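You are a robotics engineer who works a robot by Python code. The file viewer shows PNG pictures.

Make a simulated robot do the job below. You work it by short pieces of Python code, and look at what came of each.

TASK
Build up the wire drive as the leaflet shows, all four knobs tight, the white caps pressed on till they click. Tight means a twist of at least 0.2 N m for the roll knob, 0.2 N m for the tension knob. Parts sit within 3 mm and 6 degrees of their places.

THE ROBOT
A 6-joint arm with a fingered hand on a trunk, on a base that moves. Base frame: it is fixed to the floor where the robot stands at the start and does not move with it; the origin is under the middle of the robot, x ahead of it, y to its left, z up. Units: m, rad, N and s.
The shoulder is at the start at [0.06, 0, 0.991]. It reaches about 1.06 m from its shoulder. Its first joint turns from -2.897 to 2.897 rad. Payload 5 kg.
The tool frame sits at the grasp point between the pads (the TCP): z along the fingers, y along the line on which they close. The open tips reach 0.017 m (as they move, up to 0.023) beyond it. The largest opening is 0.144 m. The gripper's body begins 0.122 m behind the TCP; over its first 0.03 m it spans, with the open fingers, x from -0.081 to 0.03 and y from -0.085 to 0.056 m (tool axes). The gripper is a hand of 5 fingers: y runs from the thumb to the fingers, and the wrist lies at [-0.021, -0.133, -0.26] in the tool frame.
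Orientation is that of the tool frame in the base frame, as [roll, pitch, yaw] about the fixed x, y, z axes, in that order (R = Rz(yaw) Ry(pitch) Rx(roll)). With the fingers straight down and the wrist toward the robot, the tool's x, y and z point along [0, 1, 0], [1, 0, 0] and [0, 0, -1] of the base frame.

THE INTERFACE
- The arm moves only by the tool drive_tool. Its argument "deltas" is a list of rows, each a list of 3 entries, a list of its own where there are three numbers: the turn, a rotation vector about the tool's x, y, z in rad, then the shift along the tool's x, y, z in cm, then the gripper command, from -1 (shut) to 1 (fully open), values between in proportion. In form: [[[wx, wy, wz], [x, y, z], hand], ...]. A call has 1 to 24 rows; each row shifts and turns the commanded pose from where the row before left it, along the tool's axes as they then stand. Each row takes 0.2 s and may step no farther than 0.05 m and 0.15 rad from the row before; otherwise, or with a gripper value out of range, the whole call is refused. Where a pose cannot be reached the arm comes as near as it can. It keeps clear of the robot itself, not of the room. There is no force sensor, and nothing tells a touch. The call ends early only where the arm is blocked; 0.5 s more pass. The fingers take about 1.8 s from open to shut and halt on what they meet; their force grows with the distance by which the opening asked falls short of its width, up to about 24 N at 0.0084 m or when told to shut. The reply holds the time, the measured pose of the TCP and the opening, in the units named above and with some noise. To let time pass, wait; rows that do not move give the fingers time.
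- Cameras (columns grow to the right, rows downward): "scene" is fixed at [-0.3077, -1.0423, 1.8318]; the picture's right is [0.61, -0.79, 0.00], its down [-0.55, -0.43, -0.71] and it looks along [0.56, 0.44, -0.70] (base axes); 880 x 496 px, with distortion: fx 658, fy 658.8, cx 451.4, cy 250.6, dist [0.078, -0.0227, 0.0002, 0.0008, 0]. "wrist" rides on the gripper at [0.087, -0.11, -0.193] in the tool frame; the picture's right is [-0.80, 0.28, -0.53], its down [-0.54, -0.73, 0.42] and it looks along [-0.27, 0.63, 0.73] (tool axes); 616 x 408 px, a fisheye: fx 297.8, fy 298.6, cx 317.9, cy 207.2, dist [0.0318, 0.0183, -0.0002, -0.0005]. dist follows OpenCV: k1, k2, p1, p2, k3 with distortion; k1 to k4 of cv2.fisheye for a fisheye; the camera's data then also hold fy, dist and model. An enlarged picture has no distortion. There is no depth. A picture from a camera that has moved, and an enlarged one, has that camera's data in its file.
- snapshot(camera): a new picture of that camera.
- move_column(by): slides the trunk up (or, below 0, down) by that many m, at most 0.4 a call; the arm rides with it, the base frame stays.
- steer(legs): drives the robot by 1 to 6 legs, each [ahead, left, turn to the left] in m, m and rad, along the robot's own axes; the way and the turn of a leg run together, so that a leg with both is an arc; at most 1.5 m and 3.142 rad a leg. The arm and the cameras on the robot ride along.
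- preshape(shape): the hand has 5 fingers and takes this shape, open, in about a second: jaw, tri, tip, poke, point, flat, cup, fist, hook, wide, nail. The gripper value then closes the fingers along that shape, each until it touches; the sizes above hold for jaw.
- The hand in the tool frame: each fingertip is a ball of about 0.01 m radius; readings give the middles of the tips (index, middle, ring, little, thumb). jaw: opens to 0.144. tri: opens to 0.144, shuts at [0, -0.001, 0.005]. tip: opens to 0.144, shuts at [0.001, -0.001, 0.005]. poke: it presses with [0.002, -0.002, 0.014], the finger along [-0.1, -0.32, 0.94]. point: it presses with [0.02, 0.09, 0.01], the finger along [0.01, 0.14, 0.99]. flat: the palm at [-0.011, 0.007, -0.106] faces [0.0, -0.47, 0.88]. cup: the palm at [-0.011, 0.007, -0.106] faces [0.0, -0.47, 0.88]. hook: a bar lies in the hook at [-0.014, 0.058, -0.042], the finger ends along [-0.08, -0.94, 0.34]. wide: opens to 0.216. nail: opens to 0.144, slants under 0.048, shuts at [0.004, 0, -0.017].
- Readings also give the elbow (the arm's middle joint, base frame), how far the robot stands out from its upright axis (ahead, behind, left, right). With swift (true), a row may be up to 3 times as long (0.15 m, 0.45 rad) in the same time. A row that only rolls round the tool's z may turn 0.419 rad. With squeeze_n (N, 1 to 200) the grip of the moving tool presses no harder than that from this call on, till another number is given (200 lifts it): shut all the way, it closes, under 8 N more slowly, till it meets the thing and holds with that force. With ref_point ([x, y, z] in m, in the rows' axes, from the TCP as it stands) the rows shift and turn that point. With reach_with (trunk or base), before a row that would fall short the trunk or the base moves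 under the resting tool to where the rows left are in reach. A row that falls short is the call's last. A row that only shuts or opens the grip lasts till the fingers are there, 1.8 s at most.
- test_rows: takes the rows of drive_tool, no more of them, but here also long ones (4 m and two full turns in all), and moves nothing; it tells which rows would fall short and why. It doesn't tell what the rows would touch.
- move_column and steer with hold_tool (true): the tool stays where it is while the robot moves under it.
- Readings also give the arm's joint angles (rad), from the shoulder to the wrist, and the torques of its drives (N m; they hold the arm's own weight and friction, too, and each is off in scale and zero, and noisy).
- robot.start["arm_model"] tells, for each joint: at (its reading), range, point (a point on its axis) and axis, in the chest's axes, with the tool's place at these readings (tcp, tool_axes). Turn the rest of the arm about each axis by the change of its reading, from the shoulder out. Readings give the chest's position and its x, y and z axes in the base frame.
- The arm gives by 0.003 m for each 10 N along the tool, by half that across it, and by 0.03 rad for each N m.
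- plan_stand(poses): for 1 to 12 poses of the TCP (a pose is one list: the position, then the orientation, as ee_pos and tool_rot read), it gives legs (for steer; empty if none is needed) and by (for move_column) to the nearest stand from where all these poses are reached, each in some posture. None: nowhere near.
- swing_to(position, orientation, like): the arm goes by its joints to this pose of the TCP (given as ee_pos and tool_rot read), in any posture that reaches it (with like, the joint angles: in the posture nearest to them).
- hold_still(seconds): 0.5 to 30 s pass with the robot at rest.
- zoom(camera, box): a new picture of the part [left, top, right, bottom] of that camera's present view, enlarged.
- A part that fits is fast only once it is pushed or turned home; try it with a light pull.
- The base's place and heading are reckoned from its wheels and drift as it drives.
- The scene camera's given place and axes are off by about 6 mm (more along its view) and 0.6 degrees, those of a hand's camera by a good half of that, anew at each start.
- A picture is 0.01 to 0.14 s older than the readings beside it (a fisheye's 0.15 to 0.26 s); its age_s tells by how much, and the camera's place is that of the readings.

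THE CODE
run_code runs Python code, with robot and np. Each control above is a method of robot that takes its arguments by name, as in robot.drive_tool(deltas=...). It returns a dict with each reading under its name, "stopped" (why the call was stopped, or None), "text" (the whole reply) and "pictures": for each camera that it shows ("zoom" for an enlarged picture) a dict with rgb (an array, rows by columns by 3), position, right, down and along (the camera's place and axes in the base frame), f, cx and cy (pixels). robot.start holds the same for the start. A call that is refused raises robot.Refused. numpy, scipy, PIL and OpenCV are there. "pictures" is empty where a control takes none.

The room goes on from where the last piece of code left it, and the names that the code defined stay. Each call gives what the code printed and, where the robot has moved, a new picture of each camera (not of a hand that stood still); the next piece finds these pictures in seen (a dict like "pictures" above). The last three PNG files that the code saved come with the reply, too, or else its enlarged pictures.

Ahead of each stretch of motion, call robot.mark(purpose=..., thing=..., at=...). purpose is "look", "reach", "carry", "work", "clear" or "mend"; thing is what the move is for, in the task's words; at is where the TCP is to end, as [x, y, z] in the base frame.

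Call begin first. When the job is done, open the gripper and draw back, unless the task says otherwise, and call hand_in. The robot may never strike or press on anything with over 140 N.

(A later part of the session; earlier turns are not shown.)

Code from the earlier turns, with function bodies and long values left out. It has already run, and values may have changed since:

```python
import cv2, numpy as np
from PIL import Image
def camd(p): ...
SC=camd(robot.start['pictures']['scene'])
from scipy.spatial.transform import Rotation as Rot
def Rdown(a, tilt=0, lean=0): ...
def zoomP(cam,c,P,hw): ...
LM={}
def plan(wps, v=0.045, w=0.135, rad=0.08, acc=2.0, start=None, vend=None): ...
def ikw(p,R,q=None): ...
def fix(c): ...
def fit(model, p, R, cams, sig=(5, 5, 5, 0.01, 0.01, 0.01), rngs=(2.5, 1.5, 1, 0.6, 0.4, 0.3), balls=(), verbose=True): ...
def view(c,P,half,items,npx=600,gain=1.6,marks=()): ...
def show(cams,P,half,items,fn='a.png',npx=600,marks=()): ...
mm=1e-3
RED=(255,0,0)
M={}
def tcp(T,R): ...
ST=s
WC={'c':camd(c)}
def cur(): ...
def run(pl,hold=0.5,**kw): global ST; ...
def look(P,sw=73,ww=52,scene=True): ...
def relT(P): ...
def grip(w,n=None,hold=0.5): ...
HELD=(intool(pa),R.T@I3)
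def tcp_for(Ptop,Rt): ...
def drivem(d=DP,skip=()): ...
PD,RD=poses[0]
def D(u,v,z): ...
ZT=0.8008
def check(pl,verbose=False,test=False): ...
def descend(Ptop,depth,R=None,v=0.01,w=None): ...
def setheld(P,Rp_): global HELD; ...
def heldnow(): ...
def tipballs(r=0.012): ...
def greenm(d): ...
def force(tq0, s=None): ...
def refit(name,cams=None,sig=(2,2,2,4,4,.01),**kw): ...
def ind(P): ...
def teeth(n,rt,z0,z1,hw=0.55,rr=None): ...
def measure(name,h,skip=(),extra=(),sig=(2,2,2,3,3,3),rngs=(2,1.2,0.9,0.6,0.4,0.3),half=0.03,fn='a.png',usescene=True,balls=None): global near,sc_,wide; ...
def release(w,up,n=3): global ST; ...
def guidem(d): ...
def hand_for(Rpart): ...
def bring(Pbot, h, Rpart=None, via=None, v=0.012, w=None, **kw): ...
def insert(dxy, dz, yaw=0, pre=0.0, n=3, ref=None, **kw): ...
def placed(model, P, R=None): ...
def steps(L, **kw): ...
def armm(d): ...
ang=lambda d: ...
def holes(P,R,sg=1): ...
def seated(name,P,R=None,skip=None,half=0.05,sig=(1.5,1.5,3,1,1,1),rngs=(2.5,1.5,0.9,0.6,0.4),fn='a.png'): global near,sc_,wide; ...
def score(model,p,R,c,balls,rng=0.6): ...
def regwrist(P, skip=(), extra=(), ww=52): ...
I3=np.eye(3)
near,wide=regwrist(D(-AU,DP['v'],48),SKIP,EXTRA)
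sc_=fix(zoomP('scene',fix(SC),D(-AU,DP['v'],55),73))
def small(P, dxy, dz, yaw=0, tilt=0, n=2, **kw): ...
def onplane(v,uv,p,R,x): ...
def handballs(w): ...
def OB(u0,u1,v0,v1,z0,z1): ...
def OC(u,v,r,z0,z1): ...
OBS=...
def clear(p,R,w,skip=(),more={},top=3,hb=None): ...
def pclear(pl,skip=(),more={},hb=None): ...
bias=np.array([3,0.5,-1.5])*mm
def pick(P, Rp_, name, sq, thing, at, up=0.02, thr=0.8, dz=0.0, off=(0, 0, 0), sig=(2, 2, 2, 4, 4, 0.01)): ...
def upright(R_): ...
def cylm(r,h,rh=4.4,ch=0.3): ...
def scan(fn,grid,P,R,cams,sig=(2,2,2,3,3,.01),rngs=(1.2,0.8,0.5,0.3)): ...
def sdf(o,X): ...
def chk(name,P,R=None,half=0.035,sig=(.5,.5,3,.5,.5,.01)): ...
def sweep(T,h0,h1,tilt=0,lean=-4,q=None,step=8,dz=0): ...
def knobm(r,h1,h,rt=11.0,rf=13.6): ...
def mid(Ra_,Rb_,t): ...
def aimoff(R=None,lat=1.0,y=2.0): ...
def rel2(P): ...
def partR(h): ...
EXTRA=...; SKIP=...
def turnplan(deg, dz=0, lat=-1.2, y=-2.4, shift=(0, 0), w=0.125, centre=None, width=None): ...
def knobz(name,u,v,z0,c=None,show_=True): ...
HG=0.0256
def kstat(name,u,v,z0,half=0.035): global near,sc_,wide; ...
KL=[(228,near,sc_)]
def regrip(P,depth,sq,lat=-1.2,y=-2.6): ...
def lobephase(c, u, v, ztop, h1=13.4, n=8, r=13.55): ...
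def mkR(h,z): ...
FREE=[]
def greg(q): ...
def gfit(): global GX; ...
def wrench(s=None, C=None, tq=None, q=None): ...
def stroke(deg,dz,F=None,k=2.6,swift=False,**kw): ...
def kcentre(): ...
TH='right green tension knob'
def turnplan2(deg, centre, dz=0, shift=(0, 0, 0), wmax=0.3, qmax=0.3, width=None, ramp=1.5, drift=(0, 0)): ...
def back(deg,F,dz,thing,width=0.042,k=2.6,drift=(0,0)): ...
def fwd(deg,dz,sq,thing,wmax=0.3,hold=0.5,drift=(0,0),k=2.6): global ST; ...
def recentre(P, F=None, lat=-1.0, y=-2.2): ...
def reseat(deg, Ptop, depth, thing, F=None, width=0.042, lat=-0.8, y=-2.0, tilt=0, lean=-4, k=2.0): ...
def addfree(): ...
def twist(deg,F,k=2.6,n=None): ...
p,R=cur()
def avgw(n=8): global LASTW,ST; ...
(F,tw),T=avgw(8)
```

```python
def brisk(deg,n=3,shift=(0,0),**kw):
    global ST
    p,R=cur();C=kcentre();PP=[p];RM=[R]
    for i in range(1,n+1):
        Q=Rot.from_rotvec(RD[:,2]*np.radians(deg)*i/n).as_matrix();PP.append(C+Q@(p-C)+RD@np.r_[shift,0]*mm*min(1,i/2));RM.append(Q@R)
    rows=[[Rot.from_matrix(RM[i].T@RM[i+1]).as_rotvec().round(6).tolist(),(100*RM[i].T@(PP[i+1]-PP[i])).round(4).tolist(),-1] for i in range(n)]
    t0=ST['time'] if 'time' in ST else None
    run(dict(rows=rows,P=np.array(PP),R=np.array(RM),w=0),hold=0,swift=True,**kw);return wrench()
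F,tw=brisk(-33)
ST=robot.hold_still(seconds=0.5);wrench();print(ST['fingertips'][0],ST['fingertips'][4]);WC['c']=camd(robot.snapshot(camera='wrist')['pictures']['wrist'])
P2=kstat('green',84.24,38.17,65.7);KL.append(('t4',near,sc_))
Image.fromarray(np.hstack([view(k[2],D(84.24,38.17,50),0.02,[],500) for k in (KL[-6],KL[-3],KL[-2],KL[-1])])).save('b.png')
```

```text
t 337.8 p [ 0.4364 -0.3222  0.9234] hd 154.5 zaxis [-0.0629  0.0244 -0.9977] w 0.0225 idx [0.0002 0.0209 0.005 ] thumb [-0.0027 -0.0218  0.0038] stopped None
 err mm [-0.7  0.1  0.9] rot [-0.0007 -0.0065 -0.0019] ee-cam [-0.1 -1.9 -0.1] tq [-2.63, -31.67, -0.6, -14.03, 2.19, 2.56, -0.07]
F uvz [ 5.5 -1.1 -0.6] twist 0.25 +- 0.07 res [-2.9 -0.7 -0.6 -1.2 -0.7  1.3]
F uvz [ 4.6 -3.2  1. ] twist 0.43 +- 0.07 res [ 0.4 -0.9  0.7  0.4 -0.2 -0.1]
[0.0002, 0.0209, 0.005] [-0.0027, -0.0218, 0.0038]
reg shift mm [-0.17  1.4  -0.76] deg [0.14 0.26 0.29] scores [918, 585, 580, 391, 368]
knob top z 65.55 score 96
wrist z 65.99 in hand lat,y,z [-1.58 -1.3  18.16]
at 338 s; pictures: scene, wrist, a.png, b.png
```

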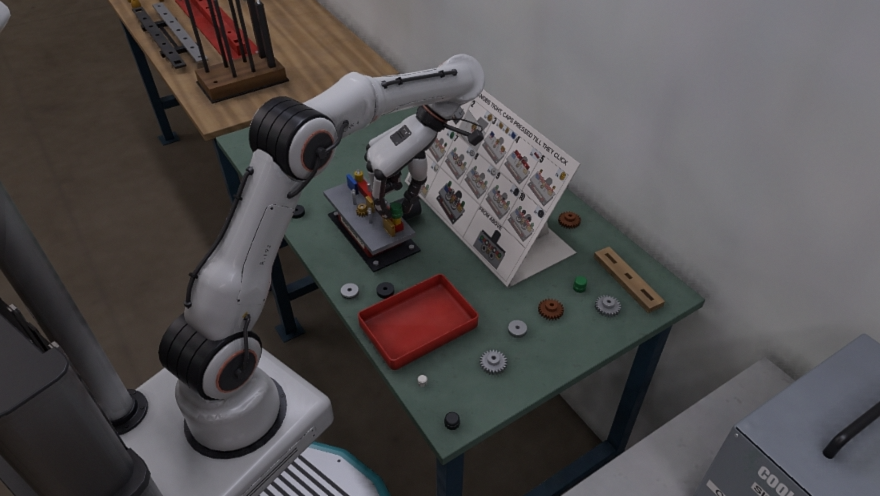

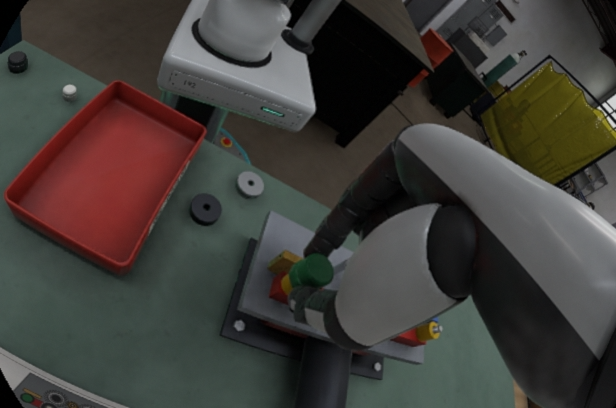

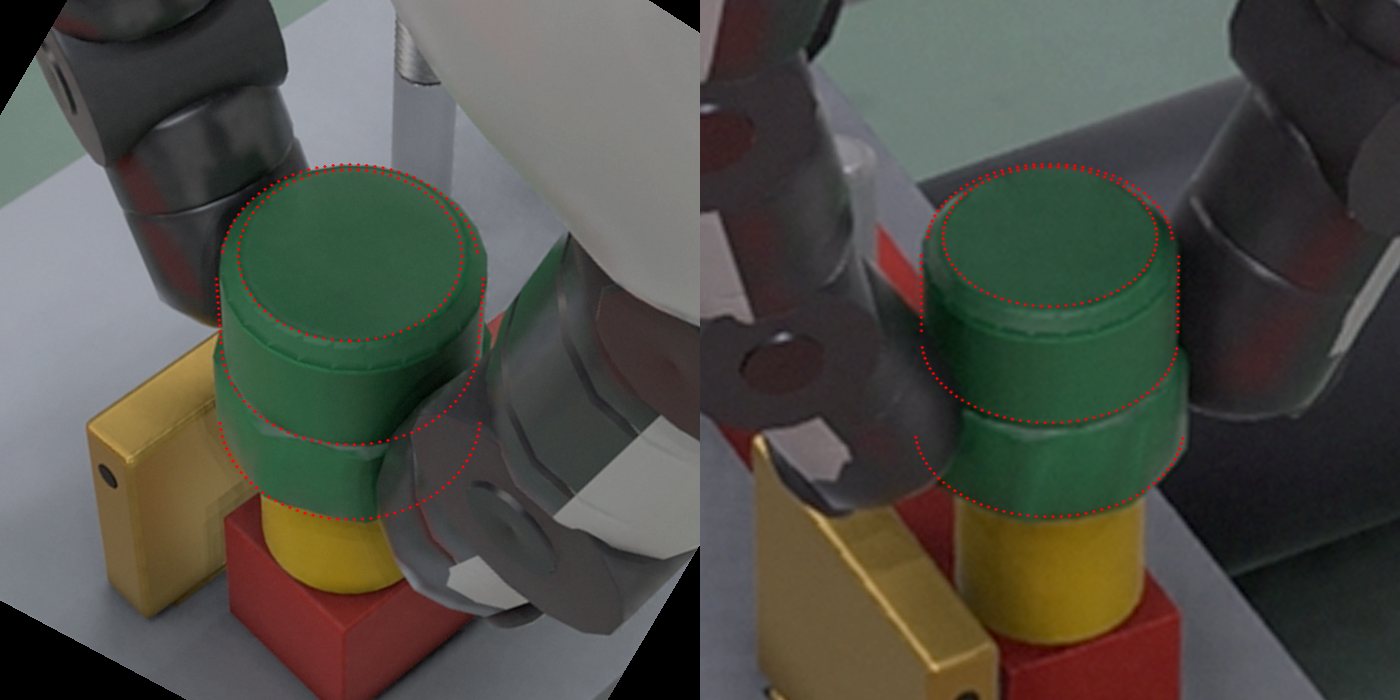

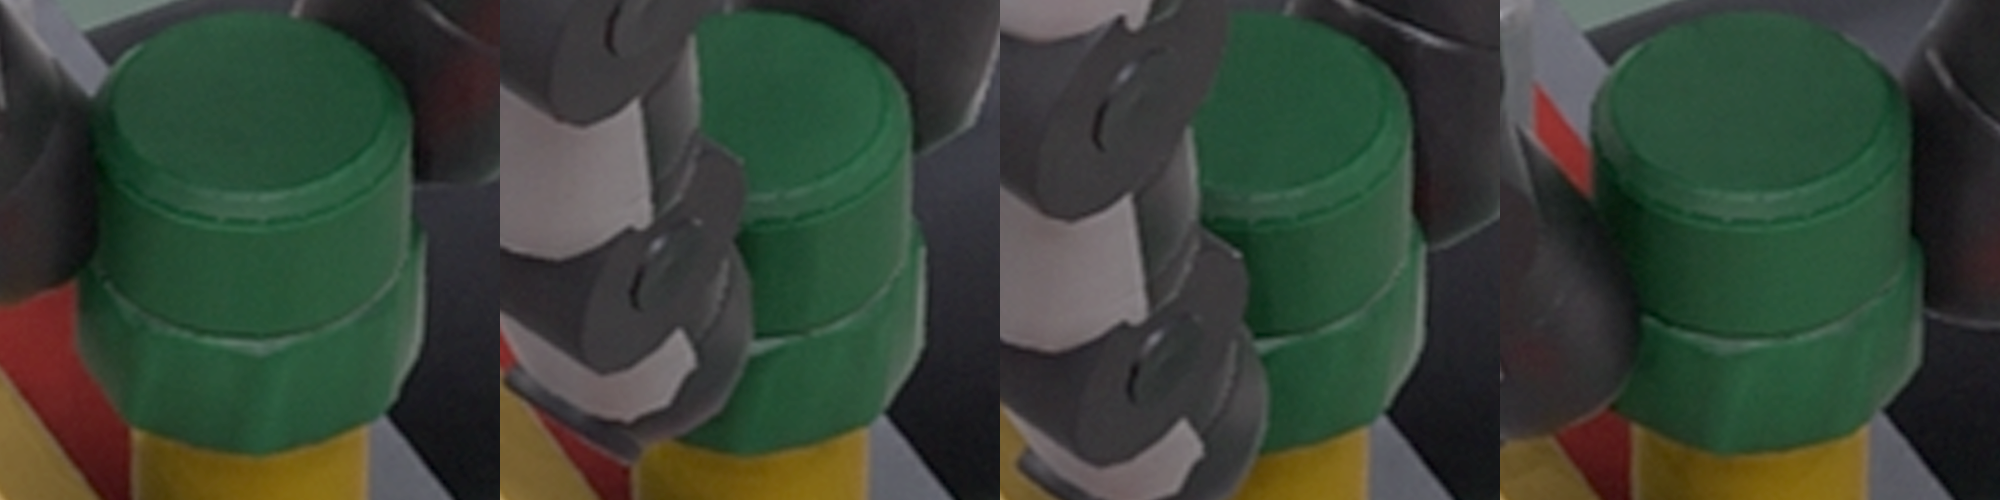

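```python
(F,tw),T=avgw(4);W1=LASTW;print(ST['fingertips'][0],ST['fingertips'][4])
robot.mark(purpose='clear',thing=TH,at=list(cur()[0]+[0,0,0.05]))
release(0.04,0)
(F0,tw0),T=avgw(4);FREE.append(LASTW);FREE.append(LASTW);gfit();wrench(q=W1[0],tq=W1[1])
WC['c']=camd(robot.snapshot(camera='wrist')['pictures']['wrist'])
P2=kstat('green',84.24,38.17,65.7);KL.append(('free',near,sc_))
Image.fromarray(np.hstack([view(k[2],D(84.24,38.17,50),0.02,[],500) for k in (KL[-7],KL[-2],KL[-1])])).save('b.png')
```

```text
mean [ -0.678 -30.572  -0.442 -13.503   1.568   2.19    0.065] sd [0.245 0.244 0.12  0.139 0.093 0.048 0.024]
F uvz [ 3.1 -1.7  0.5] twist 0.37 +- 0.07 res [ 0.3  0.2 -0.   0.1  0.1 -0.1]
[0.0002, 0.0209, 0.005] [-0.0009, -0.0212, 0.0038]
mean [  0.005 -30.792  -0.535 -12.31    0.74    1.935  -0.008] sd [0.102 0.148 0.091 0.119 0.016 0.013 0.015]
F uvz [-0.1  0.3  0.6] twist -0.01 +- 0.07 res [ 0.4 -0.6  0.5  0.3 -0.1 -0.1]
rms [0.16 0.46 0.23 0.05 0.04 0.03]
F uvz [ 3.2 -1.8  0.3] twist 0.38 +- 0.07 res [ 0.3  0.3 -0.1  0.   0.1 -0.1]
reg shift mm [-0.25  2.76 -1.28] deg [0.01 0.36 0.24] scores [884, 881, 862, 418, 374]
knob top z 65.78 score 88
wrist z 66.15 in hand lat,y,z [-0.29 -0.54 17.67]
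at 344 s; pictures: scene, wrist, a.png, b.png
```

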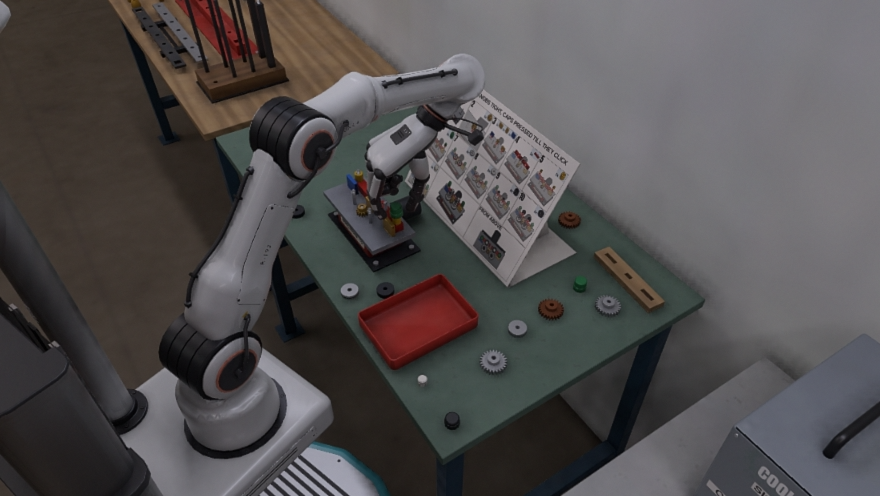

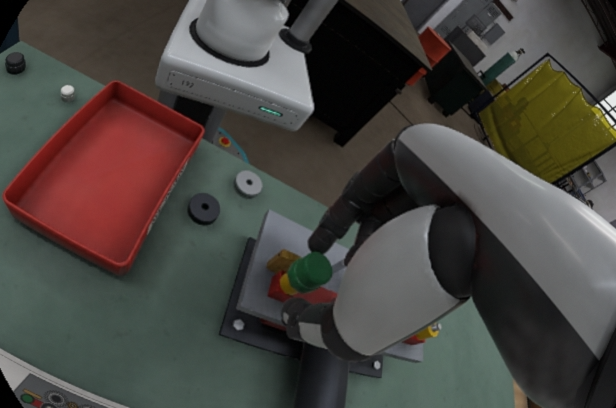

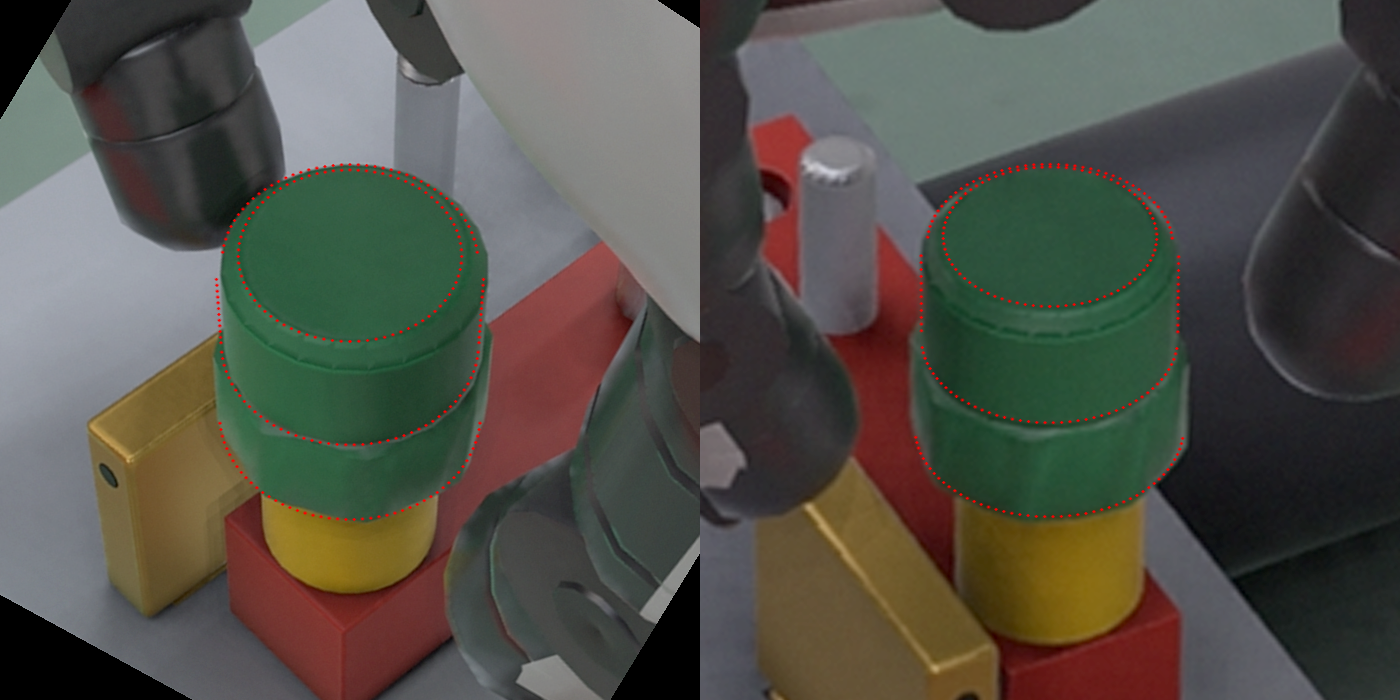

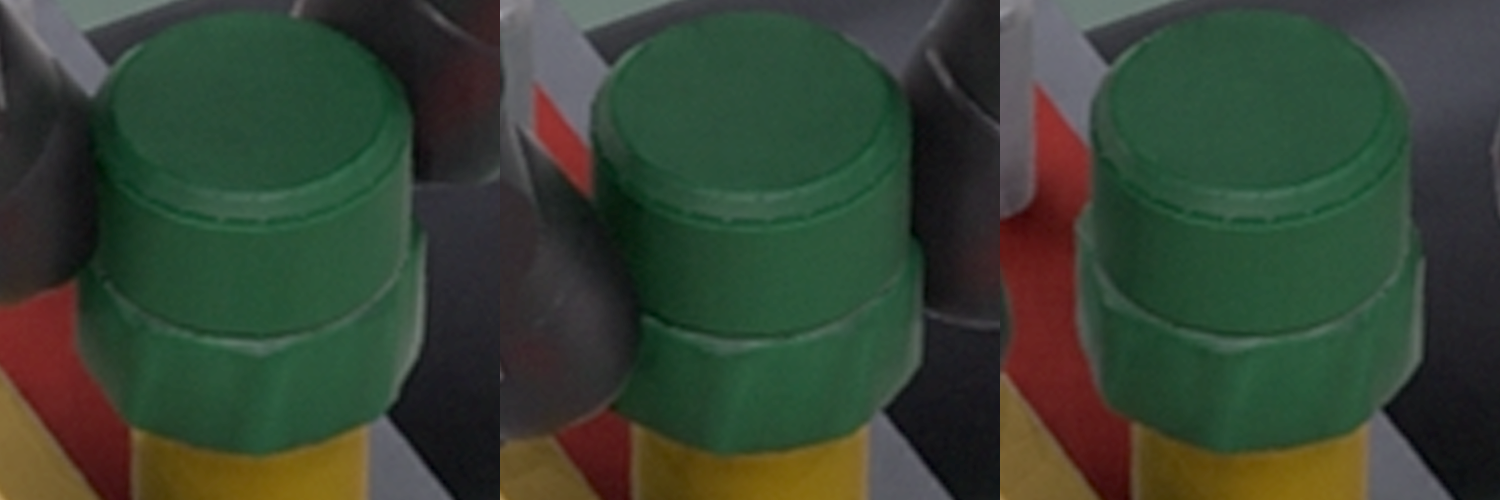

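```python
OBS['kR']=OC(84.24,38.17,14,39,65.8)
EXTRA=[e for e in EXTRA if not (e[0]=='s' and e[2]==40*mm and e[4][0]>0)]
EXTRA=EXTRA+placed(M['green'][:4],np.array([84.24,38.17,65.8])*mm)
zs=fix(zoomP('scene',fix(SC),LM['green2'],73));G2,_=fit(M['green'],np.r_[LM['green2'][:2],ZT+HG],I3,[zs],sig=(4,4,.01,.01,.01,.01));print(ind(G2))
OBS.pop('green2',None)
for h in (-70,-55,-40,-25,0):
    R=Rdown(h,0,-4);p=tcp(G2-[0,0,0.009],R)
    print(h,clear(p,R,0.04,skip=['table'],top=2),np.round(ikw(p,R,np.array([0.4,0.6,0,1.4,-0.5,1,0.6]))[0],2))
Rg=Rdown(-50,0,-4);hov=tcp(G2+[0,0,0.026],Rg)-bias*[0.5,0,1];p,R=cur()
pl=plan([(p+[0,0,0.06],Rdown(-192,0,-4),None),(D(230,90,110),Rdown(-125,0,-4),None),(D(385,215,90),Rdown(-62,0,-4),None),(hov+[0,0,0.035],Rg,None),(hov,Rg,None)],rad=0.07,w=0.14)
check(pl,True);pclear(pl,skip=['kR','slR','gR','tR'])
```

```text
fit [ 0.5927 -0.6915  0.8264] d mm [2.62 0.32 0.  ] deg [-0. -0. -0.] inl [0.61]
[388.0524 301.0356 -42.1757]
-70 [(-21.4, 'cam', 'leaf'), (13.3, 'idx', 'gear1')] [ 0.32  0.59  0.    1.55 -1.11  0.84  1.3 ]
-55 [(11.9, 'cam', 'leaf'), (20.2, 'idx', 'gear1')] [ 0.37  0.54  0.    1.64 -1.02  0.58  1.13]
-40 [(28.0, 'idx', 'gear1'), (28.1, 'thumb', 'brown2')] [ 0.44  0.51  0.    1.68 -0.7   0.35  0.7 ]
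-25 [(22.6, 'thumb', 'brown2'), (35.9, 'idx', 'gear1')] [ 0.51  0.52  0.    1.68  0.13  0.28 -0.32]
0 [(21.4, 'thumb', 'brown2'), (37.4, 'thumb', 'gear1')] [ 0.61  0.59  0.    1.55  0.68  0.62 -1.4 ]
[ 0.4375 -0.32    0.9316] 156 [-0.02  0.59  0.    1.28 -0.69  2.5   2.6 ] 0.0 ('wrist', np.float64(0.11))
[ 0.4375 -0.3204  0.9569] 162 [-0.04  0.58  0.    1.22 -0.88  2.68  2.39] 0.0 ('wrist', np.float64(0.129))
[ 0.4381 -0.3406  0.9763] 170 [-0.04  0.59  0.    1.16 -1.26  2.86  1.97] 0.0509 ('wrist', np.float64(0.142))
[ 0.4384 -0.3508  0.979 ] 177 [-0.1   0.55  0.    1.2  -1.22  2.86 -3.  ] 0.3904 ('wrist', np.float64(0.146))
[ 0.4388 -0.3633  0.9808] -175 [-0.13  0.52  0.    1.23 -1.29  2.86 -3.  ] 0.4249 ('cam', np.float64(0.143))
[ 0.4392 -0.3783  0.9815] -167 [-0.16  0.5   0.    1.27 -1.36  2.86 -3.  ] 0.4604 ('cam', np.float64(0.137))
[ 0.4397 -0.3954  0.9814] -160 [-0.18  0.47  0.    1.33 -1.38  2.82 -3.  ] 0.4844 ('cam', np.float64(0.133))
[ 0.4403 -0.4133  0.9809] -152 [-0.18  0.41  0.    1.41 -1.34  2.67 -3.  ] 0.4855 ('cam', np.float64(0.13))
[ 0.4416 -0.4315  0.9803] -144 [-0.17  0.35  0.    1.49 -1.31  2.52 -3.  ] 0.49 ('cam', np.float64(0.128))
[ 0.4437 -0.4501  0.9794] -137 [-0.16  0.3   0.    1.58 -1.29  2.38 -3.  ] 0.4966 ('cam', np.float64(0.127))
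[ 0.4467 -0.4691  0.9784] -129 [-0.14  0.23  0.    1.66 -1.27  2.24 -3.  ] 0.505 ('cam', np.float64(0.128))
[ 0.4509 -0.4892  0.977 ] -121 [-0.12  0.17  0.    1.75 -1.26  2.09 -3.  ] 0.5152 ('tip', np.float64(0.126))
[ 0.4565 -0.5106  0.9752] -113 [-0.08  0.12  0.    1.82 -1.24  1.93 -3.  ] 0.5273 ('tip', np.float64(0.114))
[ 0.4636 -0.5326  0.9731] -106 [-0.03  0.06  0.    1.9  -1.23  1.77 -3.  ] 0.5413 ('tip', np.float64(0.1))
[ 0.472  -0.5553  0.9706] -98 [ 0.03  0.02  0.    1.96 -1.21  1.59 -3.  ] 0.5577 ('tip', np.float64(0.085))
[ 0.4805 -0.578   0.9681] -90 [ 0.11 -0.02  0.    2.02 -1.18  1.41 -3.  ] 0.577 ('tip', np.float64(0.071))
[ 0.4891 -0.6005  0.9655] -83 [ 0.2  -0.05  0.    2.06 -1.14  1.21 -3.  ] 0.6002 ('tip', np.float64(0.062))
[ 0.4978 -0.6204  0.9622] -75 [ 0.3  -0.06  0.    2.1  -1.09  1.01 -3.  ] 0.6275 ('tip', np.float64(0.057))
[ 0.5067 -0.6365  0.9578] -67 [ 0.39 -0.06  0.    2.13 -1.02  0.81 -3.  ] 0.6601 ('tip', np.float64(0.056))
[ 0.5208 -0.6553  0.9493] -61 [ 0.48 -0.02  0.    2.13 -0.94  0.63 -3.  ] 0.6943 ('tip', np.float64(0.057))
[ 0.5505 -0.6767  0.9272] -56 [ 0.54  0.1   0.    2.06 -0.89  0.49 -3.  ] 0.712 ('tip', np.float64(0.064))
[ 0.5804 -0.6883  0.8986] -50 [ 0.58  0.23  0.    2.   -0.83  0.34 -3.  ] 0.7336 ('thumb', np.float64(0.041))
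[ 0.5911 -0.6925  0.8695] -50 [ 0.57  0.31  0.    1.95 -0.89  0.31 -3.  ] 0.7127 ('thumb', np.float64(0.026))
[ 0.5911 -0.6925  0.8588] -50 [ 0.57  0.33  0.    1.94 -0.92  0.3  -3.  ] 0.6998 ('thumb', np.float64(0.024))
rows 24 ikerr 0.7336 maxdq 4.97 sv 0.028 q4 1.16..2.13 q [ 0.57  0.33  0.    1.94 -0.92  0.3  -3.  ] leaf ('thumb', np.float64(0.024))
least clearance [((26.8, 'thumb', 'aR'), 0), ((30.4, 'thumb', 'aR'), 0), ((35.9, 'thumb', 'leaf'), 23)]
at 344 s; pictures: 899_zoom.png
```

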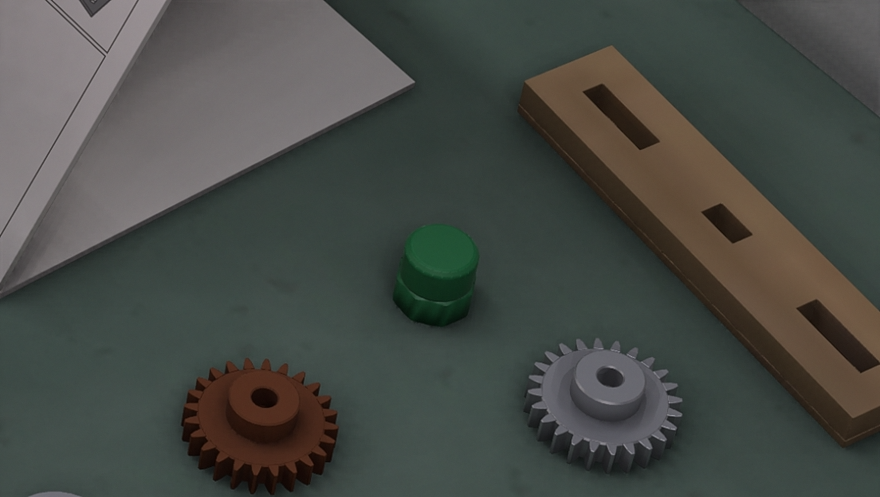

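```python
Rg=Rdown(8,0,-4);hov=tcp(G2+[0,0,0.026],Rg)-bias*[0.5,0,1];p,R=cur()
pl=plan([(p+[0,0,0.035],Rdown(-204,0,1),None),(D(125,45,95),Rdown(-175,0,14),None),(D(240,85,115),Rdown(-105,0,2),None),(D(365,185,105),Rdown(-22,0,-4),None),(hov+[0,0,0.04],Rg,None),(hov,Rg,None)],rad=0.05,w=0.145)
check(pl,True);pclear(pl,skip=['slR','gR','tR'])
```

```text
[ 0.4375 -0.32    0.9343] 155 [-0.02  0.56  0.    1.31 -0.64  2.44  2.67] 0.0 ('wrist', np.float64(0.12))
[ 0.4367 -0.3268  0.956 ] 158 [-0.03  0.49  0.    1.34 -0.66  2.4   2.65] 0.0 ('wrist', np.float64(0.156))
[ 0.4357 -0.3344  0.9599] 165 [-0.05  0.44  0.    1.38 -0.7   2.34  2.57] 0.0 ('tip', np.float64(0.173))
[ 0.4344 -0.3449  0.9621] 173 [-0.06  0.38  0.    1.44 -0.72  2.26  2.5 ] 0.0 ('tip', np.float64(0.172))
[ 0.4334 -0.3597  0.9644] -180 [-0.06  0.33  0.    1.5  -0.73  2.17  2.43] 0.0 ('tip', np.float64(0.17))
[ 0.4329 -0.3748  0.9668] -172 [-0.06  0.29  0.    1.54 -0.77  2.13  2.32] 0.0 ('tip', np.float64(0.167))
[ 0.4328 -0.3852  0.9685] -163 [-0.06  0.29  0.    1.54 -0.85  2.14  2.19] 0.0 ('tip', np.float64(0.165))
[ 0.4328 -0.397   0.9704] -155 [-0.07  0.29  0.    1.55 -0.92  2.14  2.05] 0.0 ('tip', np.float64(0.162))
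[ 0.433  -0.4102  0.9725] -147 [-0.07  0.27  0.    1.56 -0.98  2.13  1.93] 0.0 ('tip', np.float64(0.16))
[ 0.4332 -0.4243  0.9748] -139 [-0.06  0.26  0.    1.58 -1.03  2.09  1.82] 0.0 ('tip', np.float64(0.156))
[ 0.4335 -0.4385  0.9771] -131 [-0.06  0.24  0.    1.61 -1.07  2.04  1.71] 0.0 ('tip', np.float64(0.153))
[ 0.4343 -0.4529  0.979 ] -123 [-0.05  0.21  0.    1.64 -1.1   1.97  1.62] 0.0 ('tip', np.float64(0.149))
[ 0.4359 -0.4678  0.9806] -115 [-0.04  0.19  0.    1.68 -1.12  1.89  1.53] 0.0 ('tip', np.float64(0.144))
[ 0.4383 -0.4831  0.9816] -107 [-0.03  0.16  0.    1.71 -1.13  1.8   1.44] 0.0 ('tip', np.float64(0.138))
[ 0.4414 -0.4971  0.982 ] -98 [-0.01  0.12  0.    1.77 -1.12  1.67  1.38] 0.0 ('tip', np.float64(0.132))
[ 0.4451 -0.511   0.982 ] -90 [ 0.02  0.08  0.    1.82 -1.1   1.53  1.32] 0.0 ('tip', np.float64(0.124))
[ 0.4498 -0.5254  0.9814] -82 [ 0.06  0.04  0.    1.87 -1.07  1.38  1.25] 0.0 ('tip', np.float64(0.116))
[ 0.4552 -0.5402  0.9804] -74 [ 0.1   0.01  0.    1.91 -1.03  1.23  1.16] 0.0 ('tip', np.float64(0.106))
[ 0.4607 -0.555   0.9794] -66 [ 0.16 -0.01  0.    1.95 -0.97  1.07  1.05] 0.0 ('tip', np.float64(0.097))
[ 0.4662 -0.5699  0.9784] -57 [ 0.22 -0.03  0.    1.97 -0.89  0.92  0.91] 0.0 ('tip', np.float64(0.087))
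[ 0.4718 -0.5847  0.9773] -49 [ 0.29 -0.04  0.    1.98 -0.76  0.77  0.73] 0.0 ('tip', np.float64(0.08))
[ 0.4776 -0.599   0.9758] -41 [ 0.36 -0.03  0.    1.98 -0.58  0.65  0.47] 0.0 ('tip', np.float64(0.074))
[ 0.4842 -0.6117  0.9733] -33 [ 0.43 -0.01  0.    1.97 -0.33  0.56  0.14] 0.0 ('tip', np.float64(0.068))
[ 0.4915 -0.623   0.9697] -24 [ 0.49  0.03  0.    1.94 -0.04  0.53 -0.26] 0.0 ('tip', np.float64(0.063))
[ 0.5105 -0.6434  0.9583] -16 [ 0.55  0.13  0.    1.85  0.23  0.57 -0.68] 0.0 ('idx', np.float64(0.051))
[ 0.5377 -0.661   0.9388] -8 [ 0.59  0.26  0.    1.74  0.41  0.64 -1.02] 0.0 ('idx', np.float64(0.039))
[ 0.5647 -0.6765  0.9185] 0 [ 0.62  0.4   0.    1.6   0.49  0.75 -1.27] 0.0 ('kn1', np.float64(0.036))
[ 0.5829 -0.6869  0.9004] 8 [ 0.64  0.51  0.    1.47  0.51  0.87 -1.46] 0.0 ('kn1', np.float64(0.04))
[ 0.592  -0.6921  0.8699] 8 [ 0.63  0.57  0.    1.46  0.56  0.83 -1.49] 0.0 ('kn1', np.float64(0.053))
[ 0.592  -0.6921  0.8588] 8 [ 0.63  0.59  0.    1.47  0.58  0.81 -1.51] 0.0 ('kn1', np.float64(0.056))
rows 30 ikerr 0.0000 maxdq 0.42 sv 0.059 q4 1.31..1.98 q [ 0.63  0.59  0.    1.47  0.58  0.81 -1.51] leaf ('kn1', np.float64(0.036))
least clearance [((5.6, 'thumb', 'kR'), 0), ((5.6, 'thumb', 'kR'), 0), ((6.4, 'idx', 'kR'), 1)]
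at 344 s; pictures: none, as the robot has not moved
```

```python
pl=plan([(p+[0,0,0.038],Rdown(-204,0,1),None),(D(125,45,97),Rdown(-175,0,14),None),(D(240,85,115),Rdown(-105,0,2),None),(D(372,185,105),Rdown(-22,0,-4),None),(hov+[0,0,0.04],Rg,None),(hov,Rg,None)],rad=0.05,w=0.19)
ok=check(pl);pclear(pl,skip=['slR','gR','tR'])
assert ok and len(pl['rows'])<=24
TH='left green tension knob'
robot.mark(purpose='reach',thing=TH,at=list(tcp(G2-[0,0,0.009],Rg)))
run(pl,swift=True);addfree()
cams=look(G2,scene=False)
g2,_=fit(M['green'],G2-bias*[0.5,0,1],I3,cams,sig=(6,6,1,.01,.01,.01),rngs=(6,4,2.5,1.5,1,0.6,0.4),balls=tipballs());print(rel2(g2))
show(cams,g2,0.05,[(M['green'],g2,I3,RED)],npx=700)
```

```text
rows 24 ikerr 0.0000 maxdq 0.53 sv 0.060 q4 1.30..1.98 q [ 0.63  0.59  0.    1.47  0.58  0.81 -1.51] leaf ('kn1', np.float64(0.04))
least clearance [((5.6, 'thumb', 'kR'), 0), ((5.6, 'thumb', 'kR'), 0), ((6.8, 'idx', 'kR'), 1)]
t 350.4 p [ 0.5907 -0.6944  0.8587] hd 7.8 zaxis [ 0.0752  0.0107 -0.9971] w 0.0431 idx [0.     0.0311 0.0064] thumb [-0.0006 -0.0321  0.0032] stopped None
 err mm [-1.3 -2.3 -0.1] rot [ 0.0013 -0.0061 -0.0035] ee-cam [ 0.3 -0.4 -0.1] tq [0.19, -34.31, -0.4, -15.99, 1.37, 0.02, 0.01]
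rms [0.16 0.45 0.23 0.05 0.04 0.03]
fit [ 0.5904 -0.6916  0.8272] d mm [-0.84 -0.05 -0.71] deg [ 0.  0. -0.] inl [0.73]
[  2.11   0.75 -26.62]
at 350 s; pictures: scene, wrist, a.png
```

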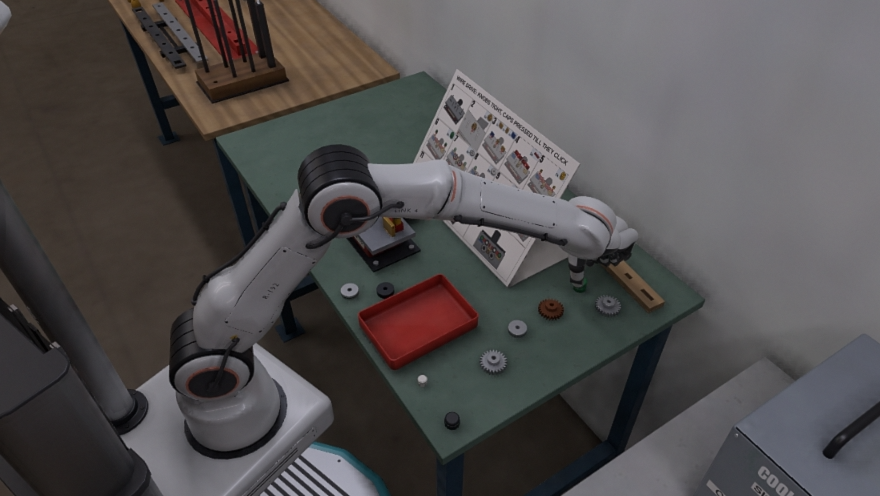

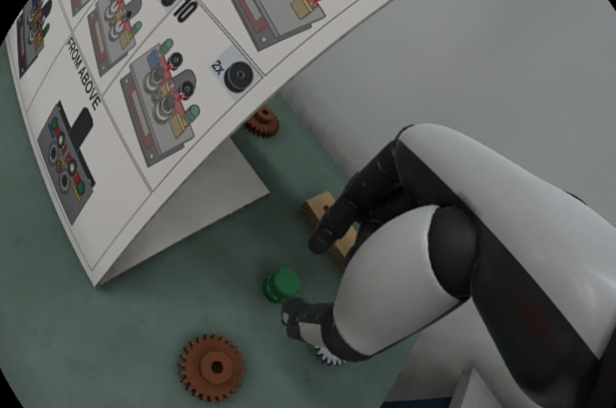

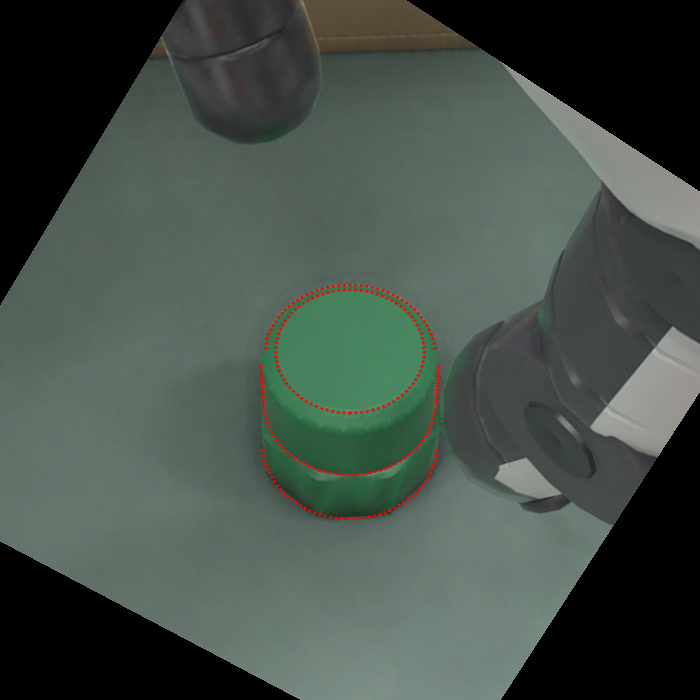

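```python
def godown(P,name,depth,k=0.25,half=0.04,R0=None,sig=(4,4,1.5,.01,.01,.01)):
    d=relT(P)*mm+aimoff()
    descend(P+aimoff()-np.r_[k*d[:2],0],depth*mm)
    cams=look(P,scene=False);R0=I3 if R0 is None else R0
    P_,R_=fit(M[name],P,R0,cams,sig=sig,rngs=(4,2.5,1.5,1,0.6,0.4),balls=tipballs());print('lat,y,z',rel2(P_))
    cams+=[fix(zoomP('scene',fix(SC),P_,73))]
    show(cams,P_-[0,0,0.008],half,[(M[name],P_,R_,RED)],npx=700);return P_,R_
g2,_=godown(g2,'green',9)
```

```text
t 352.3 p [ 0.5941 -0.6904  0.8238] hd 7.8 zaxis [ 0.075   0.0116 -0.9971] w 0.0431 idx [0.     0.0311 0.0064] thumb [-0.0006 -0.0321  0.0032] stopped None
 err mm [1.7 1.4 0.7] rot [0.0009 0.0002 0.0007] ee-cam [-0.6 -1.3  0.7] tq [0.16, -35.02, -0.59, -15.76, 1.22, 0.14, -0.01]
fit [ 0.5915 -0.6915  0.8267] d mm [ 1.06  0.07 -0.48] deg [0. 0. 0.] inl [0.82]
lat,y,z [-1.41 -2.09  7.8 ]
at 352 s; pictures: scene, wrist, a.png
```

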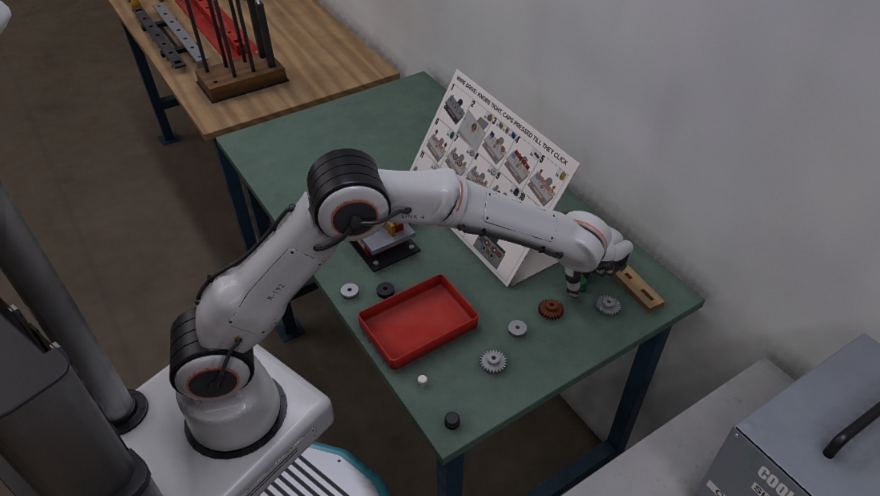

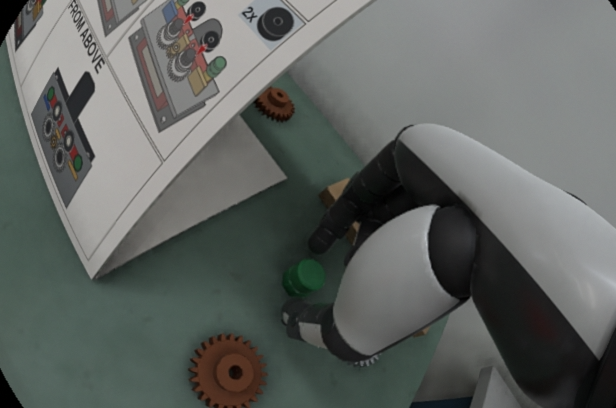

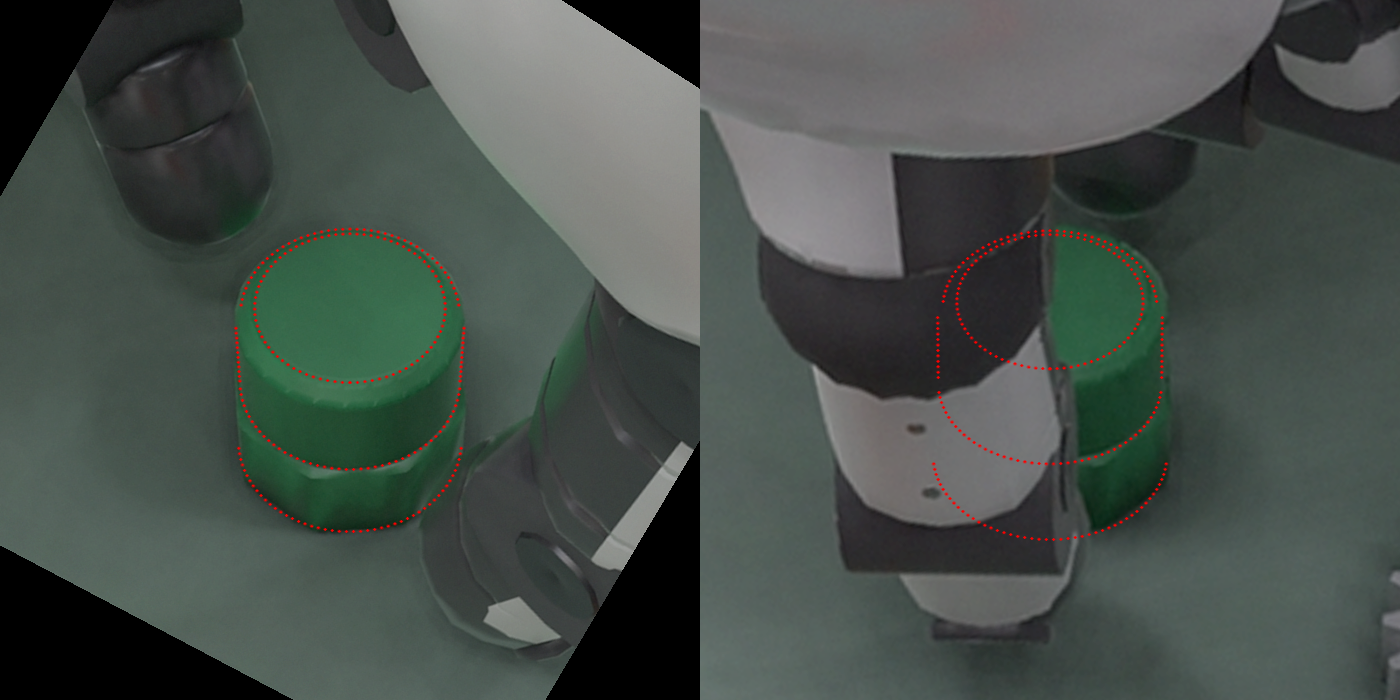

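```python
g2,Rg2=pick(g2,I3,'green',12,TH,D(-84.24,38.17,56),thr=2,off=tuple(aimoff()));print(rel2(g2))
for lean in (-4,2,6,10):
  for tilt in (0,-8,8):
    o=sweep(D(-84.24,38.17,56),150,-240,tilt=tilt,lean=lean,step=5,q=np.array([-0.59,0.16,0,1.88,-1.12,1.08,1.29]))
    good=[h for h,(q,e,dq) in o.items() if e<1e-4 and abs(q[5])<2.76 and abs(q[6])<2.93 and q[3]>0.5]
    lo=-30
    while lo-5 in good: lo-=5
    hi=-30
    while hi+5 in good: hi+=5
    print(lean,tilt,hi,lo,'min q5 %.2f'%min(abs(o[h][0][5]) for h in range(lo,hi+1,5)))
```

```text
t 353.6 p [ 0.594  -0.6904  0.8236] hd 7.8 zaxis [ 0.0748  0.0117 -0.9971] w 0.0214 idx [0.001  0.0181 0.0054] thumb [ 0.0002 -0.0228  0.0044] stopped None
 err mm [-0.   0.  -0.2] rot [0.     0.0001 0.    ] ee-cam [-0.5 -1.4  0.7] tq [-0.16, -34.83, -0.36, -15.38, 1.39, 0.05, -0.05]
t 355.1 p [ 0.5941 -0.692   0.8439] hd 7.8 zaxis [ 0.077   0.0094 -0.997 ] w 0.0216 idx [0.0011 0.0194 0.0058] thumb [-0.0003 -0.0222  0.0045] stopped None
 err mm [ 0.1 -1.6  0.4] rot [-0.0022 -0.0022 -0.0007] ee-cam [-1.8  0.2  0.6] tq [-0.13, -34.37, -0.71, -15.65, 1.33, 0.06, -0.02]
fit [ 0.5916 -0.6931  0.8476] d mm [ 0.07 -0.07  0.71] deg [-0.68 -0.1  -0.  ] inl [0.57]
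rel [-1.8222 -1.7345  8.5118] axis [-0.0037  0.014   0.9999]
[-1.47 -2.04  8.51]
-4 0 130 -120 min q5 0.41
-4 -8 130 -105 min q5 0.40
-4 8 130 -125 min q5 0.38
2 0 135 -140 min q5 0.59
2 -8 135 -120 min q5 0.57
2 8 135 -145 min q5 0.55
6 0 140 -195 min q5 0.70
6 -8 135 -195 min q5 0.69
6 8 135 -200 min q5 0.66
10 0 140 -190 min q5 0.82
10 -8 140 -195 min q5 0.80
10 8 140 -195 min q5 0.77
at 355 s; pictures: scene, wrist, a.png
```

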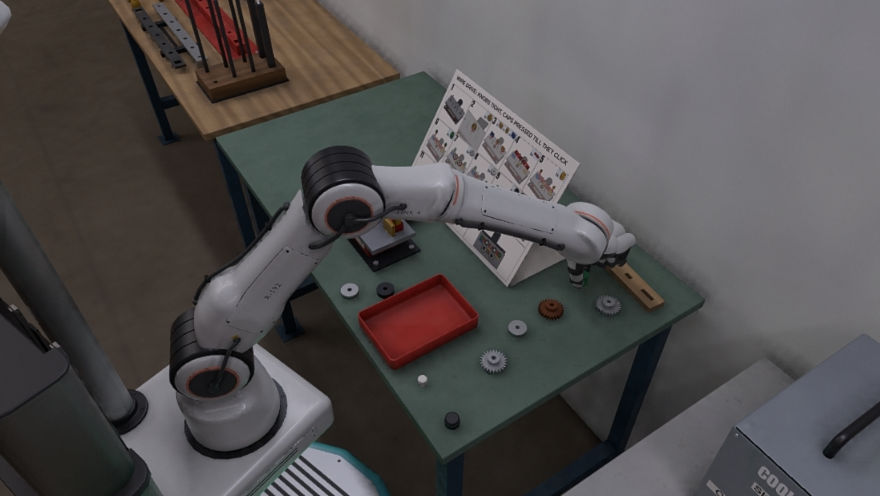

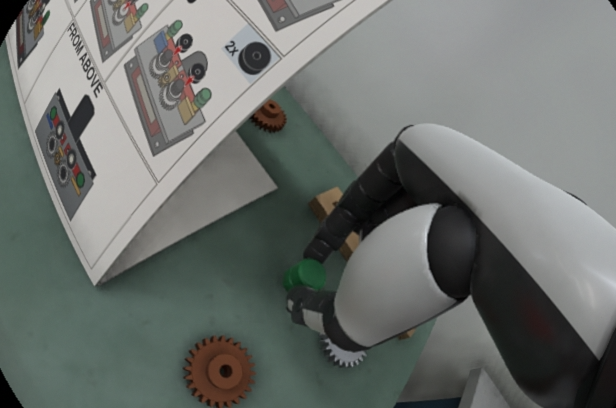

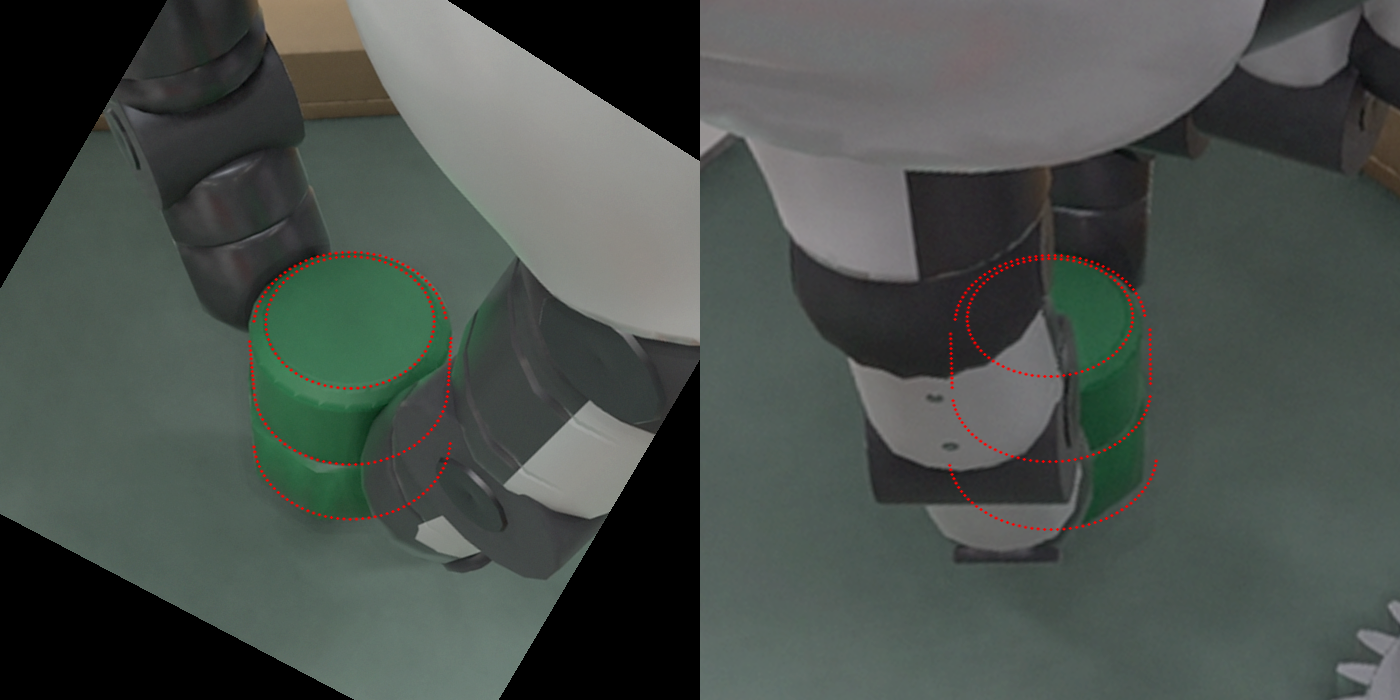

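```python
P_,R_=heldnow();R_=mid(R_,upright(R_),0.5);setheld(P_,R_)
Rt=hand_for(partR(122));p,R=cur()
tg=tcp_for(D(-84.24,38.17,48.3+5+25.6)-np.array([1.0,3,-1.0])*mm,Rt)
pl=plan([(p+RD@np.array([8,-45,70])*mm,mid(R,Rt,0.03),None),(D(370,130,105),mid(R,Rt,0.2),None),(D(150,50,125),mid(R,Rt,0.6),None),(tg+[0,0,0.035],Rt,None),(tg,Rt,None)],rad=0.07,v=0.047,w=0.14)
ok=check(pl,True);pclear(pl)
print(np.array([ind(a+b@HELD[0]) for a,b in zip(pl['P'],pl['R'])]).round(0)[-9:])
```

```text
[ 0.5881 -0.6912  0.8533] 8 [ 0.64  0.58  0.    1.49  0.62  0.8  -1.54] 0.0 ('kn1', np.float64(0.055))
[ 0.5698 -0.6886  0.8814] 10 [ 0.66  0.51  0.    1.52  0.58  0.86 -1.56] 0.0 ('kn1', np.float64(0.044))
[ 0.5402 -0.6783  0.9131] 11 [ 0.68  0.41  0.    1.59  0.55  0.93 -1.59] 0.0 ('idx', np.float64(0.043))
[ 0.5064 -0.6612  0.9363] 18 [ 0.71  0.34  0.    1.64  0.51  1.07 -1.74] 0.0 ('idx', np.float64(0.048))
[ 0.4722 -0.6392  0.955 ] 25 [ 0.73  0.25  0.    1.7   0.47  1.19 -1.87] 0.0 ('tip', np.float64(0.077))
[ 0.4466 -0.6061  0.97  ] 31 [ 0.73  0.17  0.    1.77  0.43  1.28 -1.96] 0.0 ('tip', np.float64(0.098))
[ 0.4373 -0.5791  0.9765] 38 [ 0.7   0.16  0.    1.77  0.39  1.38 -2.06] 0.0 ('tip', np.float64(0.11))
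[ 0.4338 -0.5436  0.9809] 46 [ 0.65  0.14  0.    1.78  0.35  1.46 -2.14] 0.0 ('tip', np.float64(0.124))
[ 0.4327 -0.5045  0.9843] 53 [ 0.58  0.13  0.    1.78  0.32  1.52 -2.21] 0.0 ('tip', np.float64(0.138))
[ 0.4315 -0.4653  0.9878] 61 [ 0.51  0.13  0.    1.78  0.29  1.58 -2.27] 0.0 ('tip', np.float64(0.151))
[ 0.4313 -0.4263  0.9907] 69 [ 0.43  0.13  0.    1.77  0.25  1.63 -2.32] 0.0 ('tip', np.float64(0.164))
[ 0.4341 -0.3877  0.9921] 76 [ 0.35  0.16  0.    1.74  0.22  1.68 -2.37] 0.0 ('tip', np.float64(0.174))
[ 0.44   -0.3495  0.992 ] 84 [ 0.26  0.19  0.    1.69  0.19  1.73 -2.42] 0.0 ('tip', np.float64(0.18))
[ 0.4489 -0.3117  0.9902] 92 [ 0.17  0.25  0.    1.62  0.16  1.78 -2.47] 0.0 ('tip', np.float64(0.182))
[ 0.4588 -0.2741  0.988 ] 99 [ 0.09  0.32  0.    1.53  0.12  1.84 -2.52] 0.0 ('tip', np.float64(0.184))
[ 0.4687 -0.2364  0.9858] 107 [ 0.01  0.4   0.    1.42  0.07  1.91 -2.58] 0.0 ('wrist', np.float64(0.178))
[ 0.4772 -0.2039  0.9831] 115 [-0.06  0.49  0.    1.31  0.    2.01 -2.65] 0.0 ('wrist', np.float64(0.167))
[ 0.4829 -0.1822  0.979 ] 122 [-0.11  0.57  0.    1.19 -0.08  2.12 -2.76] 0.0 ('wrist', np.float64(0.157))
[ 0.4881 -0.1621  0.9577] 122 [-0.14  0.6   0.    1.19 -0.03  2.05 -2.72] 0.0 ('wrist', np.float64(0.143))
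[ 0.4881 -0.1621  0.9465] 122 [-0.14  0.61  0.    1.21 -0.02  2.02 -2.71] 0.0 ('wrist', np.float64(0.135))
rows 20 ikerr 0.0000 maxdq 0.15 sv 0.082 q4 1.19..1.78 q [-0.14  0.61  0.    1.21 -0.02  2.02 -2.71] leaf ('idx', np.float64(0.043))
least clearance [((16.2, 'thumb', 'tL'), 19), ((21.0, 'thumb', 'tL'), 19), ((26.1, 'thumb', 'tL'), 18)]
[[151.  56. 126.]
 [113.  50. 126.]
 [ 74.  47. 124.]
 [ 35.  45. 122.]
 [ -4.  42. 119.]
 [-38.  41. 117.]
 [-60.  39. 112.]
 [-81.  38.  91.]
 [-81.  38.  80.]]
at 355 s; pictures: none, as the robot has not moved
```

```python
run(pl);addfree()
g2,Rg2=measure('green',HG,skip=SKIP,extra=EXTRA,sig=(2,2,1,1.5,1.5,.01),rngs=(3,2,1.2,0.9,0.6,0.4,0.3),half=0.04);print(rel2(g2))
```

```text
t 360.8 p [ 0.4861 -0.1636  0.9478] hd 122.3 zaxis [-0.0492  0.0617 -0.9969] w 0.0204 idx [0.0021 0.017  0.0055] thumb [-0.0004 -0.0226  0.0042] stopped None
 err mm [-2.  -1.5  1.3] rot [-0.0039  0.0026  0.0045] ee-cam [ 0.4  1.  -0.9] tq [-0.19, -32.58, -0.5, -14.16, 1.96, 2.1, -0.01]
rms [0.16 0.45 0.23 0.05 0.04 0.03]
reg shift mm [ 1.06  4.21 -2.36] deg [0.12 0.14 0.09] scores [1631, 1302, 1191, 857, 623]
fit [ 0.4893 -0.1628  0.9497] d mm [ 0.03 -1.5   0.68] deg [ 1.18  0.43 -0.  ] inl [0.6, 0.53]
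top [-81.97  36.94  79.51] bottom [-82.32  36.49  53.92] rel [ 2.5 -2.4  9.2] axis [0.014 0.018 1.   ] yaw -137.2
[-0.79 -3.36  9.17]
at 361 s; pictures: scene, wrist, a.png
```

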